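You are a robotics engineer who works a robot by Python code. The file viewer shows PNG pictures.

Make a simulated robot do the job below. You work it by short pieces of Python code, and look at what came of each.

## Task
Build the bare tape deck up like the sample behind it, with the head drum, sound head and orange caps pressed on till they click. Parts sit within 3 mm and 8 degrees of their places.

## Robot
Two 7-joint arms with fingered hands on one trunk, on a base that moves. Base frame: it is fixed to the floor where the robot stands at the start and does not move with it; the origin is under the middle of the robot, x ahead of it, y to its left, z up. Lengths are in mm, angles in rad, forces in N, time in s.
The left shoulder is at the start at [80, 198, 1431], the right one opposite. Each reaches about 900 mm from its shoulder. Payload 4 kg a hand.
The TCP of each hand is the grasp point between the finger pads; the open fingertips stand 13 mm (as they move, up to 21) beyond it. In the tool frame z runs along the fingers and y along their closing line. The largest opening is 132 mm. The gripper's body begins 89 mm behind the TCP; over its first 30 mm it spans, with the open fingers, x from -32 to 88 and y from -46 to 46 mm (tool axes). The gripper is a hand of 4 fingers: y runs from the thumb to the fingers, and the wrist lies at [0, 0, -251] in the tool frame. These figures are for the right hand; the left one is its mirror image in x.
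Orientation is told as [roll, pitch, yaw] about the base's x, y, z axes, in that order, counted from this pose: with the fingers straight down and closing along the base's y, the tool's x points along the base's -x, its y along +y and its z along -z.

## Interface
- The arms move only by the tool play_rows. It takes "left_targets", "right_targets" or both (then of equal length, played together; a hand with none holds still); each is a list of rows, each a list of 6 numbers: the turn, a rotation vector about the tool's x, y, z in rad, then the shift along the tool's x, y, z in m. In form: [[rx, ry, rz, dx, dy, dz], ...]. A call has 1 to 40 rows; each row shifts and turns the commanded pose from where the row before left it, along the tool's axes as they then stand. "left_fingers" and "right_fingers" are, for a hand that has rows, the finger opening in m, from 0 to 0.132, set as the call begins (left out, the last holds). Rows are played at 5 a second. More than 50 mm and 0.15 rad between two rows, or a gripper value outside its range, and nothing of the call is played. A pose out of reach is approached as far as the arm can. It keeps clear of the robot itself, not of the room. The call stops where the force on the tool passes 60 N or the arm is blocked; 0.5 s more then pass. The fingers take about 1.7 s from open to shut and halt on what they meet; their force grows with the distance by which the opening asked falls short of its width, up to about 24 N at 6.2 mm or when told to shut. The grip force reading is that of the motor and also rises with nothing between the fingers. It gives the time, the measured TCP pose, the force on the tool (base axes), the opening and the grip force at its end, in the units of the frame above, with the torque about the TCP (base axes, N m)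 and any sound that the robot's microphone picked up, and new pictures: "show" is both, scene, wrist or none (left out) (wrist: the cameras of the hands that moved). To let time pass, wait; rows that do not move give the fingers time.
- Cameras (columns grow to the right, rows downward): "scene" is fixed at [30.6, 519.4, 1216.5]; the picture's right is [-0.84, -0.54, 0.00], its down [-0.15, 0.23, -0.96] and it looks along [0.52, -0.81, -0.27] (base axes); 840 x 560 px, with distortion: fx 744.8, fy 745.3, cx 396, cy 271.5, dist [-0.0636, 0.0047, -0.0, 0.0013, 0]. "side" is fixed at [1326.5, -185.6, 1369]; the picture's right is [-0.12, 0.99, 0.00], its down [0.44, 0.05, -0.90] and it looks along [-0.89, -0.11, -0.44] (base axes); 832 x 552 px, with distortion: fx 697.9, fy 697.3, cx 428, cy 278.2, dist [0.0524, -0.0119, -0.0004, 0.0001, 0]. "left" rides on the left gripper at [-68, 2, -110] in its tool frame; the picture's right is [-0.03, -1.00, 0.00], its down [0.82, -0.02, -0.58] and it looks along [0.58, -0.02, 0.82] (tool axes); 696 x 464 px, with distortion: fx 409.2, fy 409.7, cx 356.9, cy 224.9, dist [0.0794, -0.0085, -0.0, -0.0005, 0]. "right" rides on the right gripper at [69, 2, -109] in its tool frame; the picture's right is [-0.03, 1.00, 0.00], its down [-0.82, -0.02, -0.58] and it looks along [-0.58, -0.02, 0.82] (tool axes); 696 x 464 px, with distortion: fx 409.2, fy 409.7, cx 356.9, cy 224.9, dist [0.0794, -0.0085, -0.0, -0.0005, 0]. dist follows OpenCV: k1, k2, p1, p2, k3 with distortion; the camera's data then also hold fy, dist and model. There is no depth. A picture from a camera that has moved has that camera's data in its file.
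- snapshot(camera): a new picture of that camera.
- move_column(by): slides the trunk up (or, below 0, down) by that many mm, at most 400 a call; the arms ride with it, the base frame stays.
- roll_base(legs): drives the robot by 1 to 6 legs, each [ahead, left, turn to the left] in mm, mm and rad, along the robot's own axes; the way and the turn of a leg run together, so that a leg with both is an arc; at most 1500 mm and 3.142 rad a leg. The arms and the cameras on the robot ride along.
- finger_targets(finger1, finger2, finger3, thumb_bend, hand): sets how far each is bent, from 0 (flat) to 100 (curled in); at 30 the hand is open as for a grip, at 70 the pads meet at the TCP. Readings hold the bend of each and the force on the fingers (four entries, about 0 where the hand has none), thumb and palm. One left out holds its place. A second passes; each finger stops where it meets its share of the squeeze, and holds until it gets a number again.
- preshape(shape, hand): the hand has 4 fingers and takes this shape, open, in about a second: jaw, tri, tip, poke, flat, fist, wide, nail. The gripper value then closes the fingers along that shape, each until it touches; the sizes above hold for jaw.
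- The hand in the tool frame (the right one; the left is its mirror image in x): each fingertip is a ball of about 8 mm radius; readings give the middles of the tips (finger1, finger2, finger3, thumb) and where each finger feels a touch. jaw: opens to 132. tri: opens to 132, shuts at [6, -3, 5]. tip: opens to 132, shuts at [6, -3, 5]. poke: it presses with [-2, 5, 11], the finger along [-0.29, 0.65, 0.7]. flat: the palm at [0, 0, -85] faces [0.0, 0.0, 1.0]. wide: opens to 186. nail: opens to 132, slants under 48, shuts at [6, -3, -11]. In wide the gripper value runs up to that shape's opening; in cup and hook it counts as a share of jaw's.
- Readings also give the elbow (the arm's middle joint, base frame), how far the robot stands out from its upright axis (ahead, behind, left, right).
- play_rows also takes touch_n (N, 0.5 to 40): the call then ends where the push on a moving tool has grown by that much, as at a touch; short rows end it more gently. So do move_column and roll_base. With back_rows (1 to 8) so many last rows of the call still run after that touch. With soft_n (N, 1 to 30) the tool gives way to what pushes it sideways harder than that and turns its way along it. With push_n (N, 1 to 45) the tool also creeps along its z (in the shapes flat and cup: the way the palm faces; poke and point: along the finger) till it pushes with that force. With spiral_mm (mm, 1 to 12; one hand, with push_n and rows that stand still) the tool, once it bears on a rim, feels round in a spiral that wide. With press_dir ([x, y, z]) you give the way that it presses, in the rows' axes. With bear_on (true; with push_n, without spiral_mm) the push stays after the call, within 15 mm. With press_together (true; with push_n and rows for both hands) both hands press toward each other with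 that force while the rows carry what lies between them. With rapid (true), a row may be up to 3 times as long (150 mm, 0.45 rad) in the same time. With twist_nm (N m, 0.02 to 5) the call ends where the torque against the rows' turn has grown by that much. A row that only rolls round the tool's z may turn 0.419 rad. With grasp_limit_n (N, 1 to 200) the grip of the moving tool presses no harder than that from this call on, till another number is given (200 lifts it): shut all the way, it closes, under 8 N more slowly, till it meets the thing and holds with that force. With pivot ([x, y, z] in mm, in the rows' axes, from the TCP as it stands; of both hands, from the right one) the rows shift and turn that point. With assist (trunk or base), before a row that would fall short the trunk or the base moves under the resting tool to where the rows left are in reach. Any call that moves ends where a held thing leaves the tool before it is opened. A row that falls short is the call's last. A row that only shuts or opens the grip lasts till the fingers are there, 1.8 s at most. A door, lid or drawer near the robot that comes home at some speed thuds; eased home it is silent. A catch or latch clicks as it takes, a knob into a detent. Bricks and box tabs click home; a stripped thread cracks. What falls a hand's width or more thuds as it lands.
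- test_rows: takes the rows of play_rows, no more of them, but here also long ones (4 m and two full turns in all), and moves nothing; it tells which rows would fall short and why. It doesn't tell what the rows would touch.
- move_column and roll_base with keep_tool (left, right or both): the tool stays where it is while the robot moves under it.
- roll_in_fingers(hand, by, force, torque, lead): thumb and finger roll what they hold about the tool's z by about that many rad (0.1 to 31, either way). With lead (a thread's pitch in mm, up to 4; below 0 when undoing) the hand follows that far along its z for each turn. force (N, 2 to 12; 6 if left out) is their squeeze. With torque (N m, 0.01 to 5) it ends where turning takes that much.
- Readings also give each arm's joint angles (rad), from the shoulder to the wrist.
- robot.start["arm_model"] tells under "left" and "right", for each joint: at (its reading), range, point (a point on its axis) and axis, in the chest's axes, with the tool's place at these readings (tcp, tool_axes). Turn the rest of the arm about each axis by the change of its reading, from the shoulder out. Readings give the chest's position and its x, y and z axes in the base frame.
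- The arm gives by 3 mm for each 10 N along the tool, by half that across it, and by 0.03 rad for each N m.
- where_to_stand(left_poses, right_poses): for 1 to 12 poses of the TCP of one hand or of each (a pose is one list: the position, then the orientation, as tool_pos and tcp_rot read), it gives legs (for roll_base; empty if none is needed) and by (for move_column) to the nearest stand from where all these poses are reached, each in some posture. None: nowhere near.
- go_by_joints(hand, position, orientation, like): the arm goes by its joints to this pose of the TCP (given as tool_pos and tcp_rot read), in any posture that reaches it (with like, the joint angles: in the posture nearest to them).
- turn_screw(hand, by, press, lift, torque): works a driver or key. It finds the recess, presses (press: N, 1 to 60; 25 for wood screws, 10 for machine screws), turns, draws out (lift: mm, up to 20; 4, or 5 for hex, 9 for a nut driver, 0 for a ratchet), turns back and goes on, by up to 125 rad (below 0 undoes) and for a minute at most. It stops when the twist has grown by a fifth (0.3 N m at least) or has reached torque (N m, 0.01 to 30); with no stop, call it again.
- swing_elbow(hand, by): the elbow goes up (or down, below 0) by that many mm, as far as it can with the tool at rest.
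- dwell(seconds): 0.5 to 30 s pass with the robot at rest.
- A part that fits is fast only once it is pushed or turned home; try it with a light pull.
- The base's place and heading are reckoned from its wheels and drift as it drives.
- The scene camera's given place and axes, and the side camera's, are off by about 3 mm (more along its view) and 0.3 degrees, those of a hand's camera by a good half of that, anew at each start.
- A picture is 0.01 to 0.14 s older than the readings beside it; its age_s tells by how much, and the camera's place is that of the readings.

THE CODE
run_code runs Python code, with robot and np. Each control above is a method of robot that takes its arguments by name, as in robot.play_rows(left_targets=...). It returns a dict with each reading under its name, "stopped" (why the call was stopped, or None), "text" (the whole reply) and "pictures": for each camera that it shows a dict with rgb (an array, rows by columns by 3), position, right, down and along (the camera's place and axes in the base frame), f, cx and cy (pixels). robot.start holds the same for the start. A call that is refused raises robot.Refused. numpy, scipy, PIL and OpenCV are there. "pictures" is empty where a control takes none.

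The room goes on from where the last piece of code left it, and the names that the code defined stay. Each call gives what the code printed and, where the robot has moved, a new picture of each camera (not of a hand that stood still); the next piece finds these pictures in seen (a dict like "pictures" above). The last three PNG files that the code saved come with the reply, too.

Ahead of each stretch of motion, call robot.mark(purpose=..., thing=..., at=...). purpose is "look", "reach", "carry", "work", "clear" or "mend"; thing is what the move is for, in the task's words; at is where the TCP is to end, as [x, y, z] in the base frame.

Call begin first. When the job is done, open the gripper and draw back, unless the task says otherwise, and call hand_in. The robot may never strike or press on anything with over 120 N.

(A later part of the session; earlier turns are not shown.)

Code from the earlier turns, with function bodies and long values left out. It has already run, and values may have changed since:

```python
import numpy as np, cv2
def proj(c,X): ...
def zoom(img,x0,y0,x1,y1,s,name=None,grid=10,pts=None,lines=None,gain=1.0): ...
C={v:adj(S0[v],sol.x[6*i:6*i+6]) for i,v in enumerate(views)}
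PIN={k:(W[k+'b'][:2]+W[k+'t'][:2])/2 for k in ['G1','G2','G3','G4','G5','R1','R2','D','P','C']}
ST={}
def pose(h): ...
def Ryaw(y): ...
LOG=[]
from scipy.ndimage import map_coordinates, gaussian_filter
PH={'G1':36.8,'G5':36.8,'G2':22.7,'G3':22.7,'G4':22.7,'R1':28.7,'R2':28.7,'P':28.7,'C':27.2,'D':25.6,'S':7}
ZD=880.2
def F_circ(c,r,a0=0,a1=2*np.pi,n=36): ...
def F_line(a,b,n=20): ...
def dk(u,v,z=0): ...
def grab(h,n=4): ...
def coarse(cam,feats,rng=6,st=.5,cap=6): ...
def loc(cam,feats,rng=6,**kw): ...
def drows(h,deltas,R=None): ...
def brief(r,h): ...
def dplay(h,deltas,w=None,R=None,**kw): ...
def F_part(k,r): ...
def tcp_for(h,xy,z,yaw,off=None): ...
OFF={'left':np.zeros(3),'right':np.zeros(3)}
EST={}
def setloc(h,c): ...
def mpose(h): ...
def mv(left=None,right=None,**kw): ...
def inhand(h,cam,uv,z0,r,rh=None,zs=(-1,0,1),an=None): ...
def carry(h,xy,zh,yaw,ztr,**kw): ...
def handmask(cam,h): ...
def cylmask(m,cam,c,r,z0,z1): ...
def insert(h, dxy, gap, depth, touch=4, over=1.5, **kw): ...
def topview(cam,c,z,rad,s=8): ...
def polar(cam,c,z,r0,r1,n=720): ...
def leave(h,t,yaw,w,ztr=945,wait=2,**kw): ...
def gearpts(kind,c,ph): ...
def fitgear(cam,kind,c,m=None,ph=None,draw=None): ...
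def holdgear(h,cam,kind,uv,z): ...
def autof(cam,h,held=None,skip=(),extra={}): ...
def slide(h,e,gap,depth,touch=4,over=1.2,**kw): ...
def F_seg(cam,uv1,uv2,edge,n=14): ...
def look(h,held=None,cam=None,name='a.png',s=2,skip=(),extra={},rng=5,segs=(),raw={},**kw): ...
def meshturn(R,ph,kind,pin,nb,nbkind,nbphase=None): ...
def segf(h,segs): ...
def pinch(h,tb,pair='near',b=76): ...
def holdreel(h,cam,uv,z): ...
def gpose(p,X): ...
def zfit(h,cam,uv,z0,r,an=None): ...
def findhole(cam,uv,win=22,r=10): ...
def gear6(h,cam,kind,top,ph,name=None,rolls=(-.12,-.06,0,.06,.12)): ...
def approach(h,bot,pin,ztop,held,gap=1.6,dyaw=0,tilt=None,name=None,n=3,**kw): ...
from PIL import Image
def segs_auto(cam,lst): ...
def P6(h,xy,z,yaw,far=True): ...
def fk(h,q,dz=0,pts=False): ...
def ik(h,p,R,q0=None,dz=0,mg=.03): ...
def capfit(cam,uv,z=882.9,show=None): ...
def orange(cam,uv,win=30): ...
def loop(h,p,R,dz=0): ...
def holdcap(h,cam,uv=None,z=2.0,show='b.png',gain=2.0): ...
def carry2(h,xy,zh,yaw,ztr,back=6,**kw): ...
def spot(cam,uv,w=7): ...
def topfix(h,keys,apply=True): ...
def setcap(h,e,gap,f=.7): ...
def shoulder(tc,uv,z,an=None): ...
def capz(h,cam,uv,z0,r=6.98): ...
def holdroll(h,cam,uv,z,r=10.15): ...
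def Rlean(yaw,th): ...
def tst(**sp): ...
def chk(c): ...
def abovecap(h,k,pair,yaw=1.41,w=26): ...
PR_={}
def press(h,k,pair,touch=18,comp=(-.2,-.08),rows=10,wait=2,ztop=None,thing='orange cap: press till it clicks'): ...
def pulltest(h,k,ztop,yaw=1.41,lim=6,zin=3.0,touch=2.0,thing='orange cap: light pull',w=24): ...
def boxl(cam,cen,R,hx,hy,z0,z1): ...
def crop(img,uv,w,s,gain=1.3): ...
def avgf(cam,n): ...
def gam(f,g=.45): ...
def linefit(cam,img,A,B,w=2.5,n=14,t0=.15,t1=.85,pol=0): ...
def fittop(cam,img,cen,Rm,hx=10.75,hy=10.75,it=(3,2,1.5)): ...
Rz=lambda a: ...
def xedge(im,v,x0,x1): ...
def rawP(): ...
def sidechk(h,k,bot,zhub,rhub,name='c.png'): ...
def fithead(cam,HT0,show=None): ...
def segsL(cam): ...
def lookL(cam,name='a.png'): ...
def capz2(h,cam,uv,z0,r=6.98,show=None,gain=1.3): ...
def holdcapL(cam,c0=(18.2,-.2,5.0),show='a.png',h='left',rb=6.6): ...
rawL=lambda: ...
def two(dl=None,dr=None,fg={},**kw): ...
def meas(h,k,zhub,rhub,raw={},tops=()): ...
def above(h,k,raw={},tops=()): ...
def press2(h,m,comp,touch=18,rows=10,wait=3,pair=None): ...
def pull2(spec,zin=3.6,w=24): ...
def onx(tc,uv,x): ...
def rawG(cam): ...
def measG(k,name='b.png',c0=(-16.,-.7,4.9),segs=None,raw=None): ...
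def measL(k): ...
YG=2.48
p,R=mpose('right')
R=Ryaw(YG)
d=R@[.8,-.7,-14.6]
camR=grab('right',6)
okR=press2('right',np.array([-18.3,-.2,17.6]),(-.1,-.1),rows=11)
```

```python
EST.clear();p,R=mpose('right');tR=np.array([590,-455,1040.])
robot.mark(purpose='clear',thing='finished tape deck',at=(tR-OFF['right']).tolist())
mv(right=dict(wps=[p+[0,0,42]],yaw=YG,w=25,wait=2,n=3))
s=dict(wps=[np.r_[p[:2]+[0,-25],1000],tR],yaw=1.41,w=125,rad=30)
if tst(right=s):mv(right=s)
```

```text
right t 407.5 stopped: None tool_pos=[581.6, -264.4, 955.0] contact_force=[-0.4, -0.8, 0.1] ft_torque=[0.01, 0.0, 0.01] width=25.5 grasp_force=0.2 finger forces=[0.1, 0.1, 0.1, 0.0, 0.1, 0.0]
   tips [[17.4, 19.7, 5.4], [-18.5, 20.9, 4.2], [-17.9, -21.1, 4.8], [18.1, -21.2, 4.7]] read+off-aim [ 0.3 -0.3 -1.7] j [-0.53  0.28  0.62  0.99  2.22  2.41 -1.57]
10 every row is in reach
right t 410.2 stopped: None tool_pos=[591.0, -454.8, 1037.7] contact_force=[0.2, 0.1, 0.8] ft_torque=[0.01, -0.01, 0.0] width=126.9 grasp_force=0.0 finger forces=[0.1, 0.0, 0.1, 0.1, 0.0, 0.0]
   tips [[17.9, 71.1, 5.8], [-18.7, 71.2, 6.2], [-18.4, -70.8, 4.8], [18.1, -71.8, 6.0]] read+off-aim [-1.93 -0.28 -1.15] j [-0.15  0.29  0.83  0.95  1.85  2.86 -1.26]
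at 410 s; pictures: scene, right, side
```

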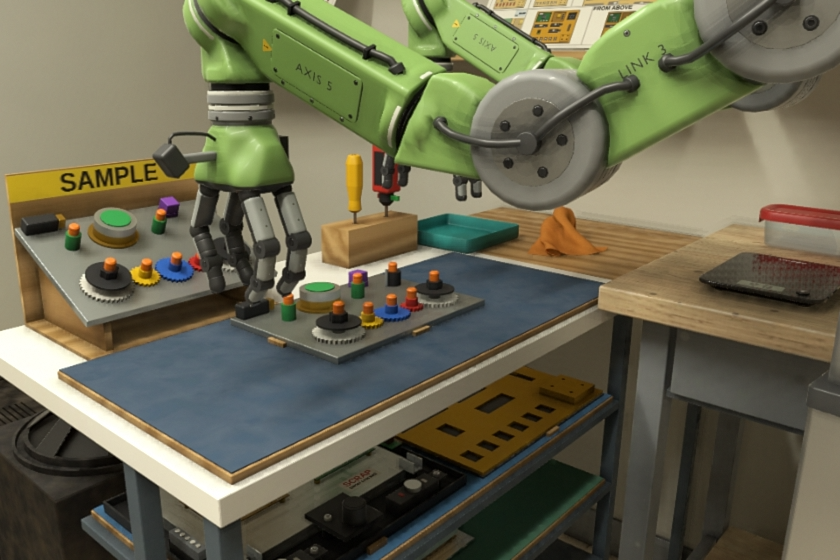

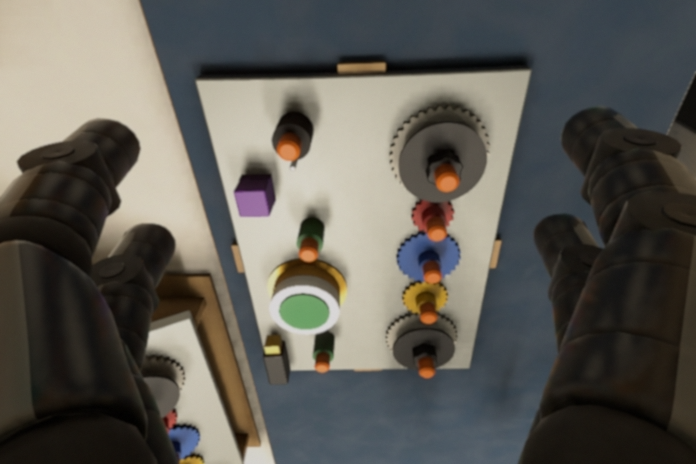

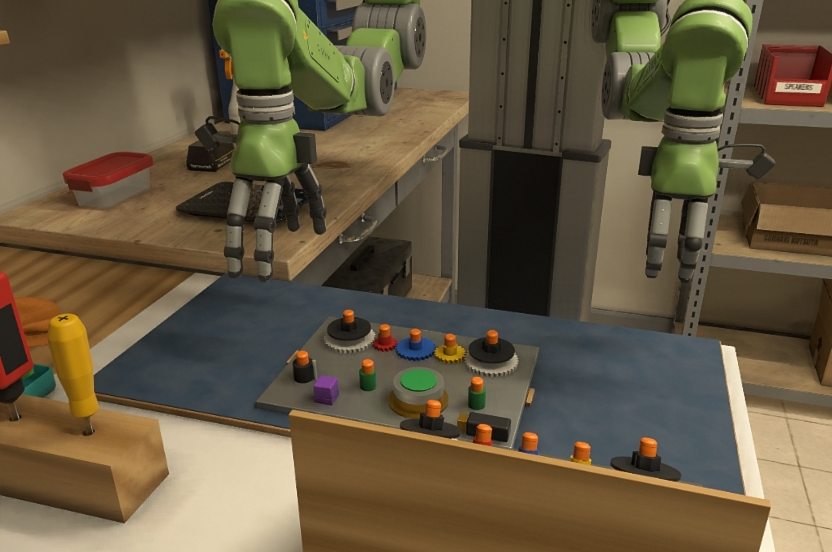

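```python
scf=avgf('scene',30);sdf=avgf('side',30);rf=avgf('right',16)
i1=np.array(zoom(gam(scf,.8),5,190,290,335,4,grid=0));i2=np.array(zoom(gam(scf,.8),215,245,500,365,4,grid=0))
Image.fromarray(np.vstack([i1,i2])).save('a.png')
zoom(gam(sdf,.8),250,295,550,450,4,'b.png',grid=0)
zoom(gam(rf,.8),185,50,545,395,3,'c.png',grid=0)
def topz(f,cc,k):
    zs=np.arange(PH[k]-2,PH[k]+16,.1);d=PIN[k]-cc['position'][:2];d/=np.linalg.norm(d)
    uv=proj(cc,np.array([np.r_[PIN[k]+d*5.2,ZD+z] for z in zs]))
    o=f[...,0]-.5*f[...,1]-.5*f[...,2];pr=np.mean([map_coordinates(o,[uv[:,1],uv[:,0]+dx],order=3) for dx in(-1,0,1)],0)
    g=-np.gradient(pr);return round(zs[g.argmax()]-PH[k],1)
for k in('G1','G2','G3','G4','G5','R1','R2','P'):print(k,'cap top over pin top: scene',topz(scf,C['scene'],k),'side',topz(sdf,C['side'],k))
```

```text
G1 cap top over pin top: scene 6.6 side 6.6
G2 cap top over pin top: scene 6.0 side 6.6
G3 cap top over pin top: scene 6.2 side 6.4
G4 cap top over pin top: scene 6.2 side 6.5
G5 cap top over pin top: scene 6.0 side 6.2
R1 cap top over pin top: scene 2.2 side 6.6
R2 cap top over pin top: scene 5.9 side 6.6
P cap top over pin top: scene 5.6 side 6.4
at 410 s; pictures: a.png, b.png, c.png
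```

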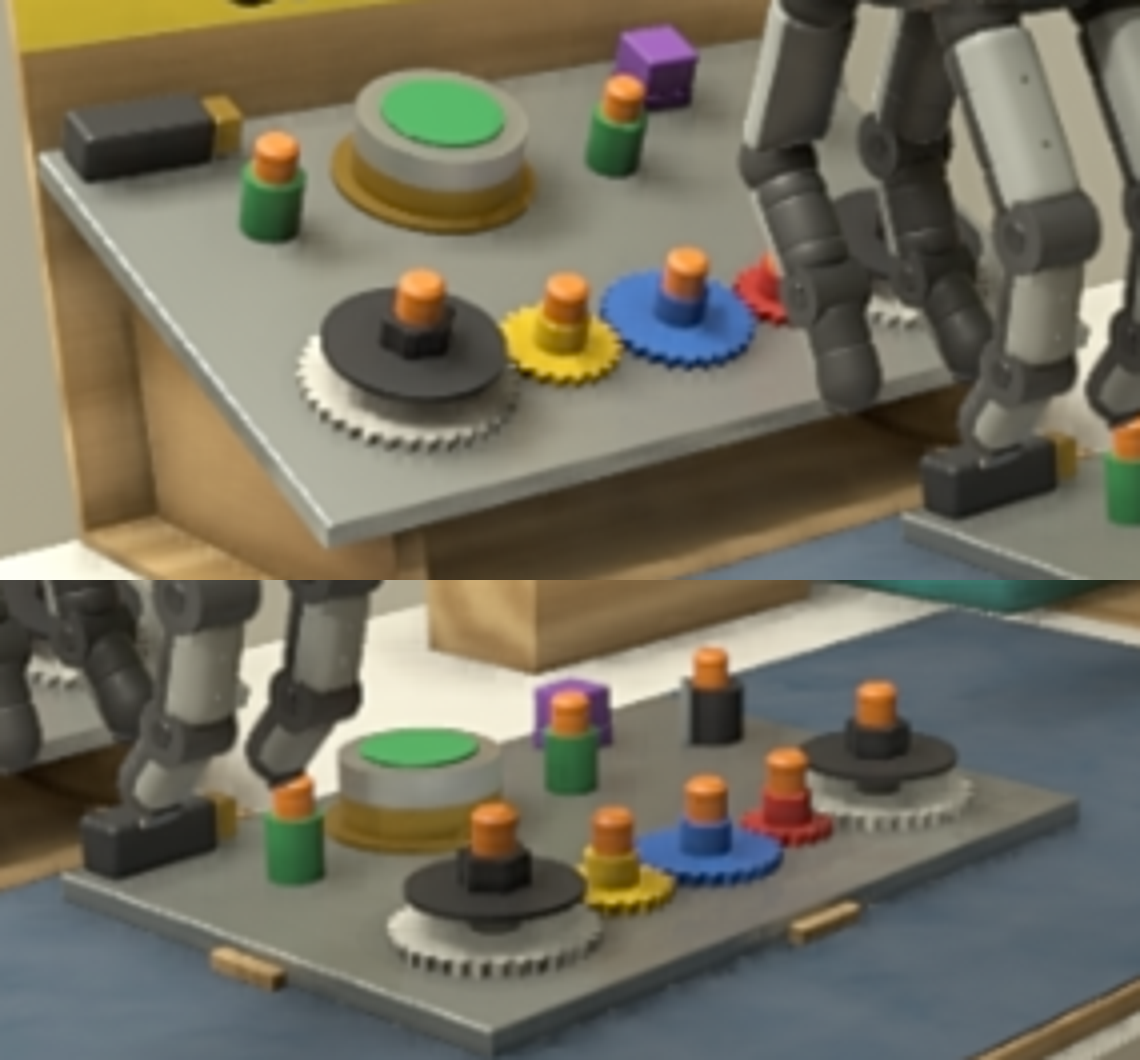

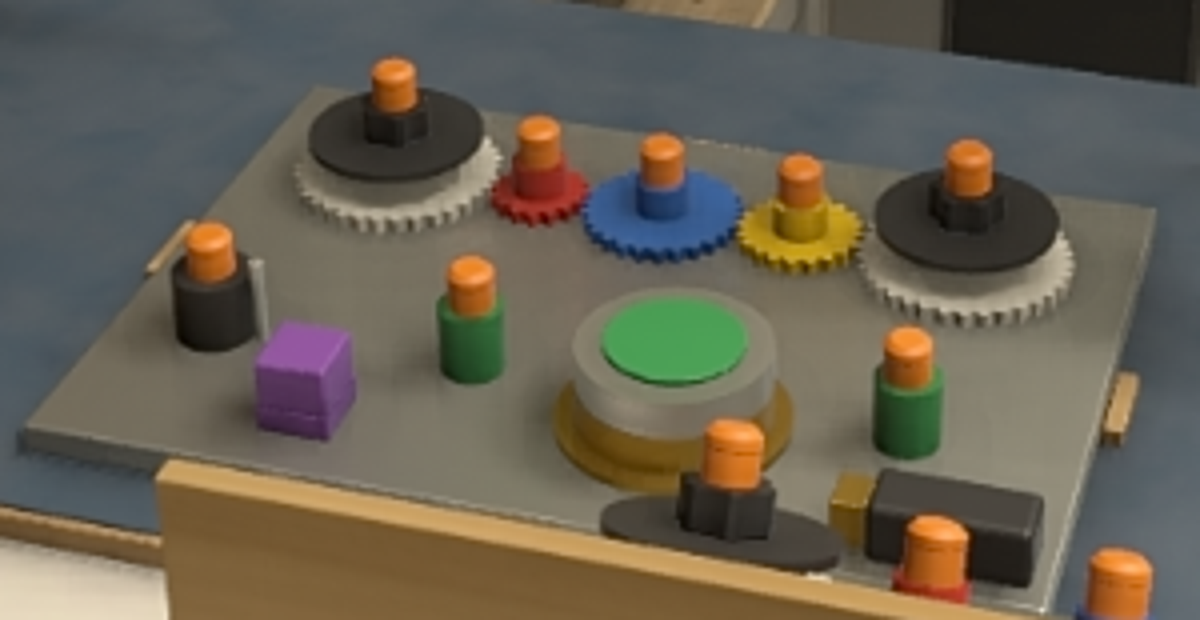

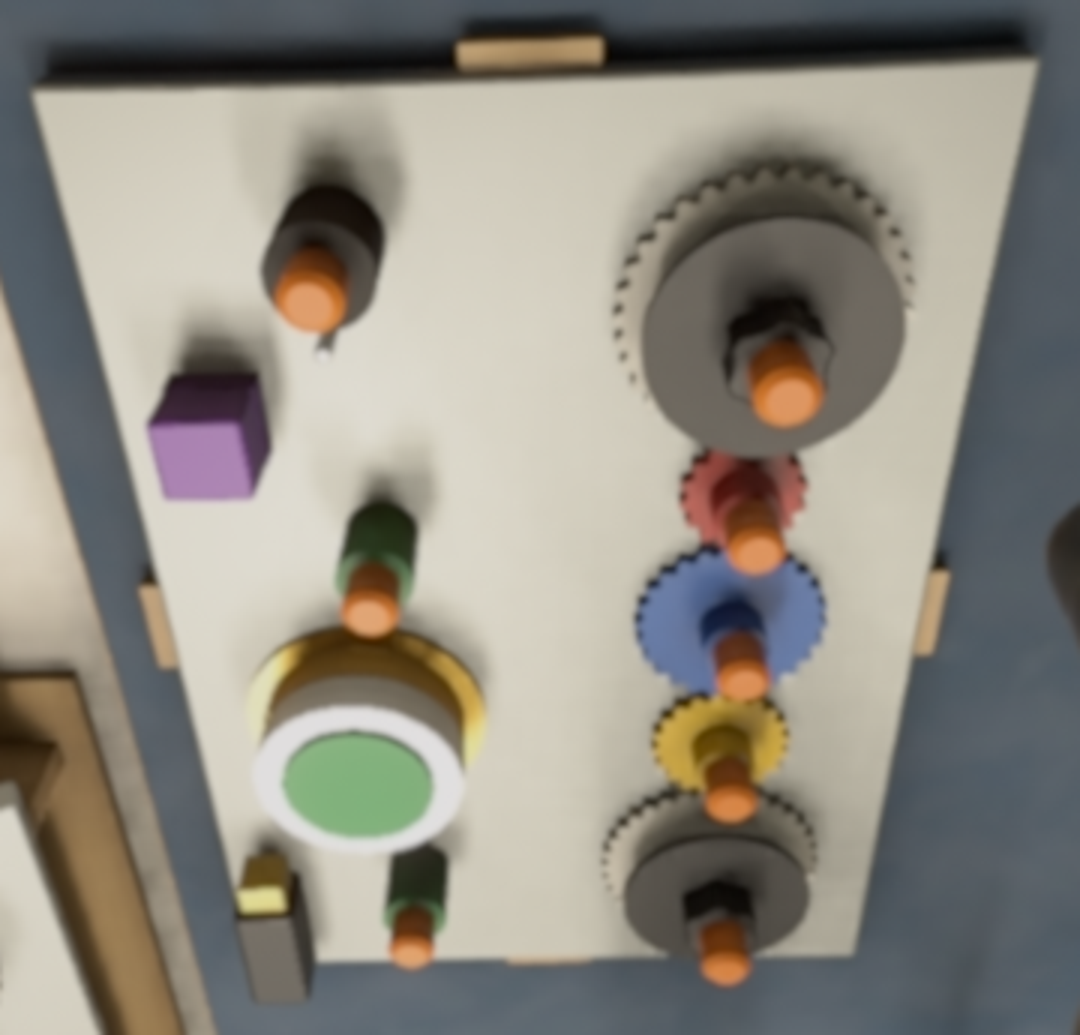

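```python
for k,y in(('G5',268.7),('P',260.7),('G3',292.3)):
    cc=C['scene'];d=PIN[k]-cc['position'][:2];d/=np.linalg.norm(d);zs=np.arange(PH[k],PH[k]+14,.1);v=proj(cc,np.array([np.r_[PIN[k]+d*5.2,ZD+z] for z in zs]))[:,1]
    print(k,'before the press',round(zs[np.abs(v-y).argmin()]-PH[k],1),'now',topz(scf,cc,k))
import re
print([(i,m) for i,t in enumerate(LOG) for m in re.findall(r'heard[^\n]{0,40}',t)],len(LOG))
print(ST['left_width'],ST['right_width'],ST['left_tool_pos'],ST['right_tool_pos'],ST['left_contact_force'],ST['right_contact_force'])
```

```text
G5 before the press 8.2 now 6.0
P before the press 6.9 now 5.6
G3 before the press 8.0 now 6.2
[(10, 'heard: snap'), (72, 'heard: snap'), (75, 'heard: pop'), (79, 'heard: snap'), (102, 'heard: snap'), (114, 'heard: snap'), (121, 'heard: snap'), (132, 'heard: snap'), (133, 'heard: snap'), (147, 'heard: snap'), (155, 'heard: snap'), (163, 'heard: snap')] 169
39.5 126.9 [523.9, 8.2, 1013.3] [591.0, -454.8, 1037.7] [1.0, 0.5, -0.4] [0.2, 0.1, 0.8]
at 410 s; pictures: none, as the robot has not moved
```

Request:
hand_in()

```text
Handed in.
```

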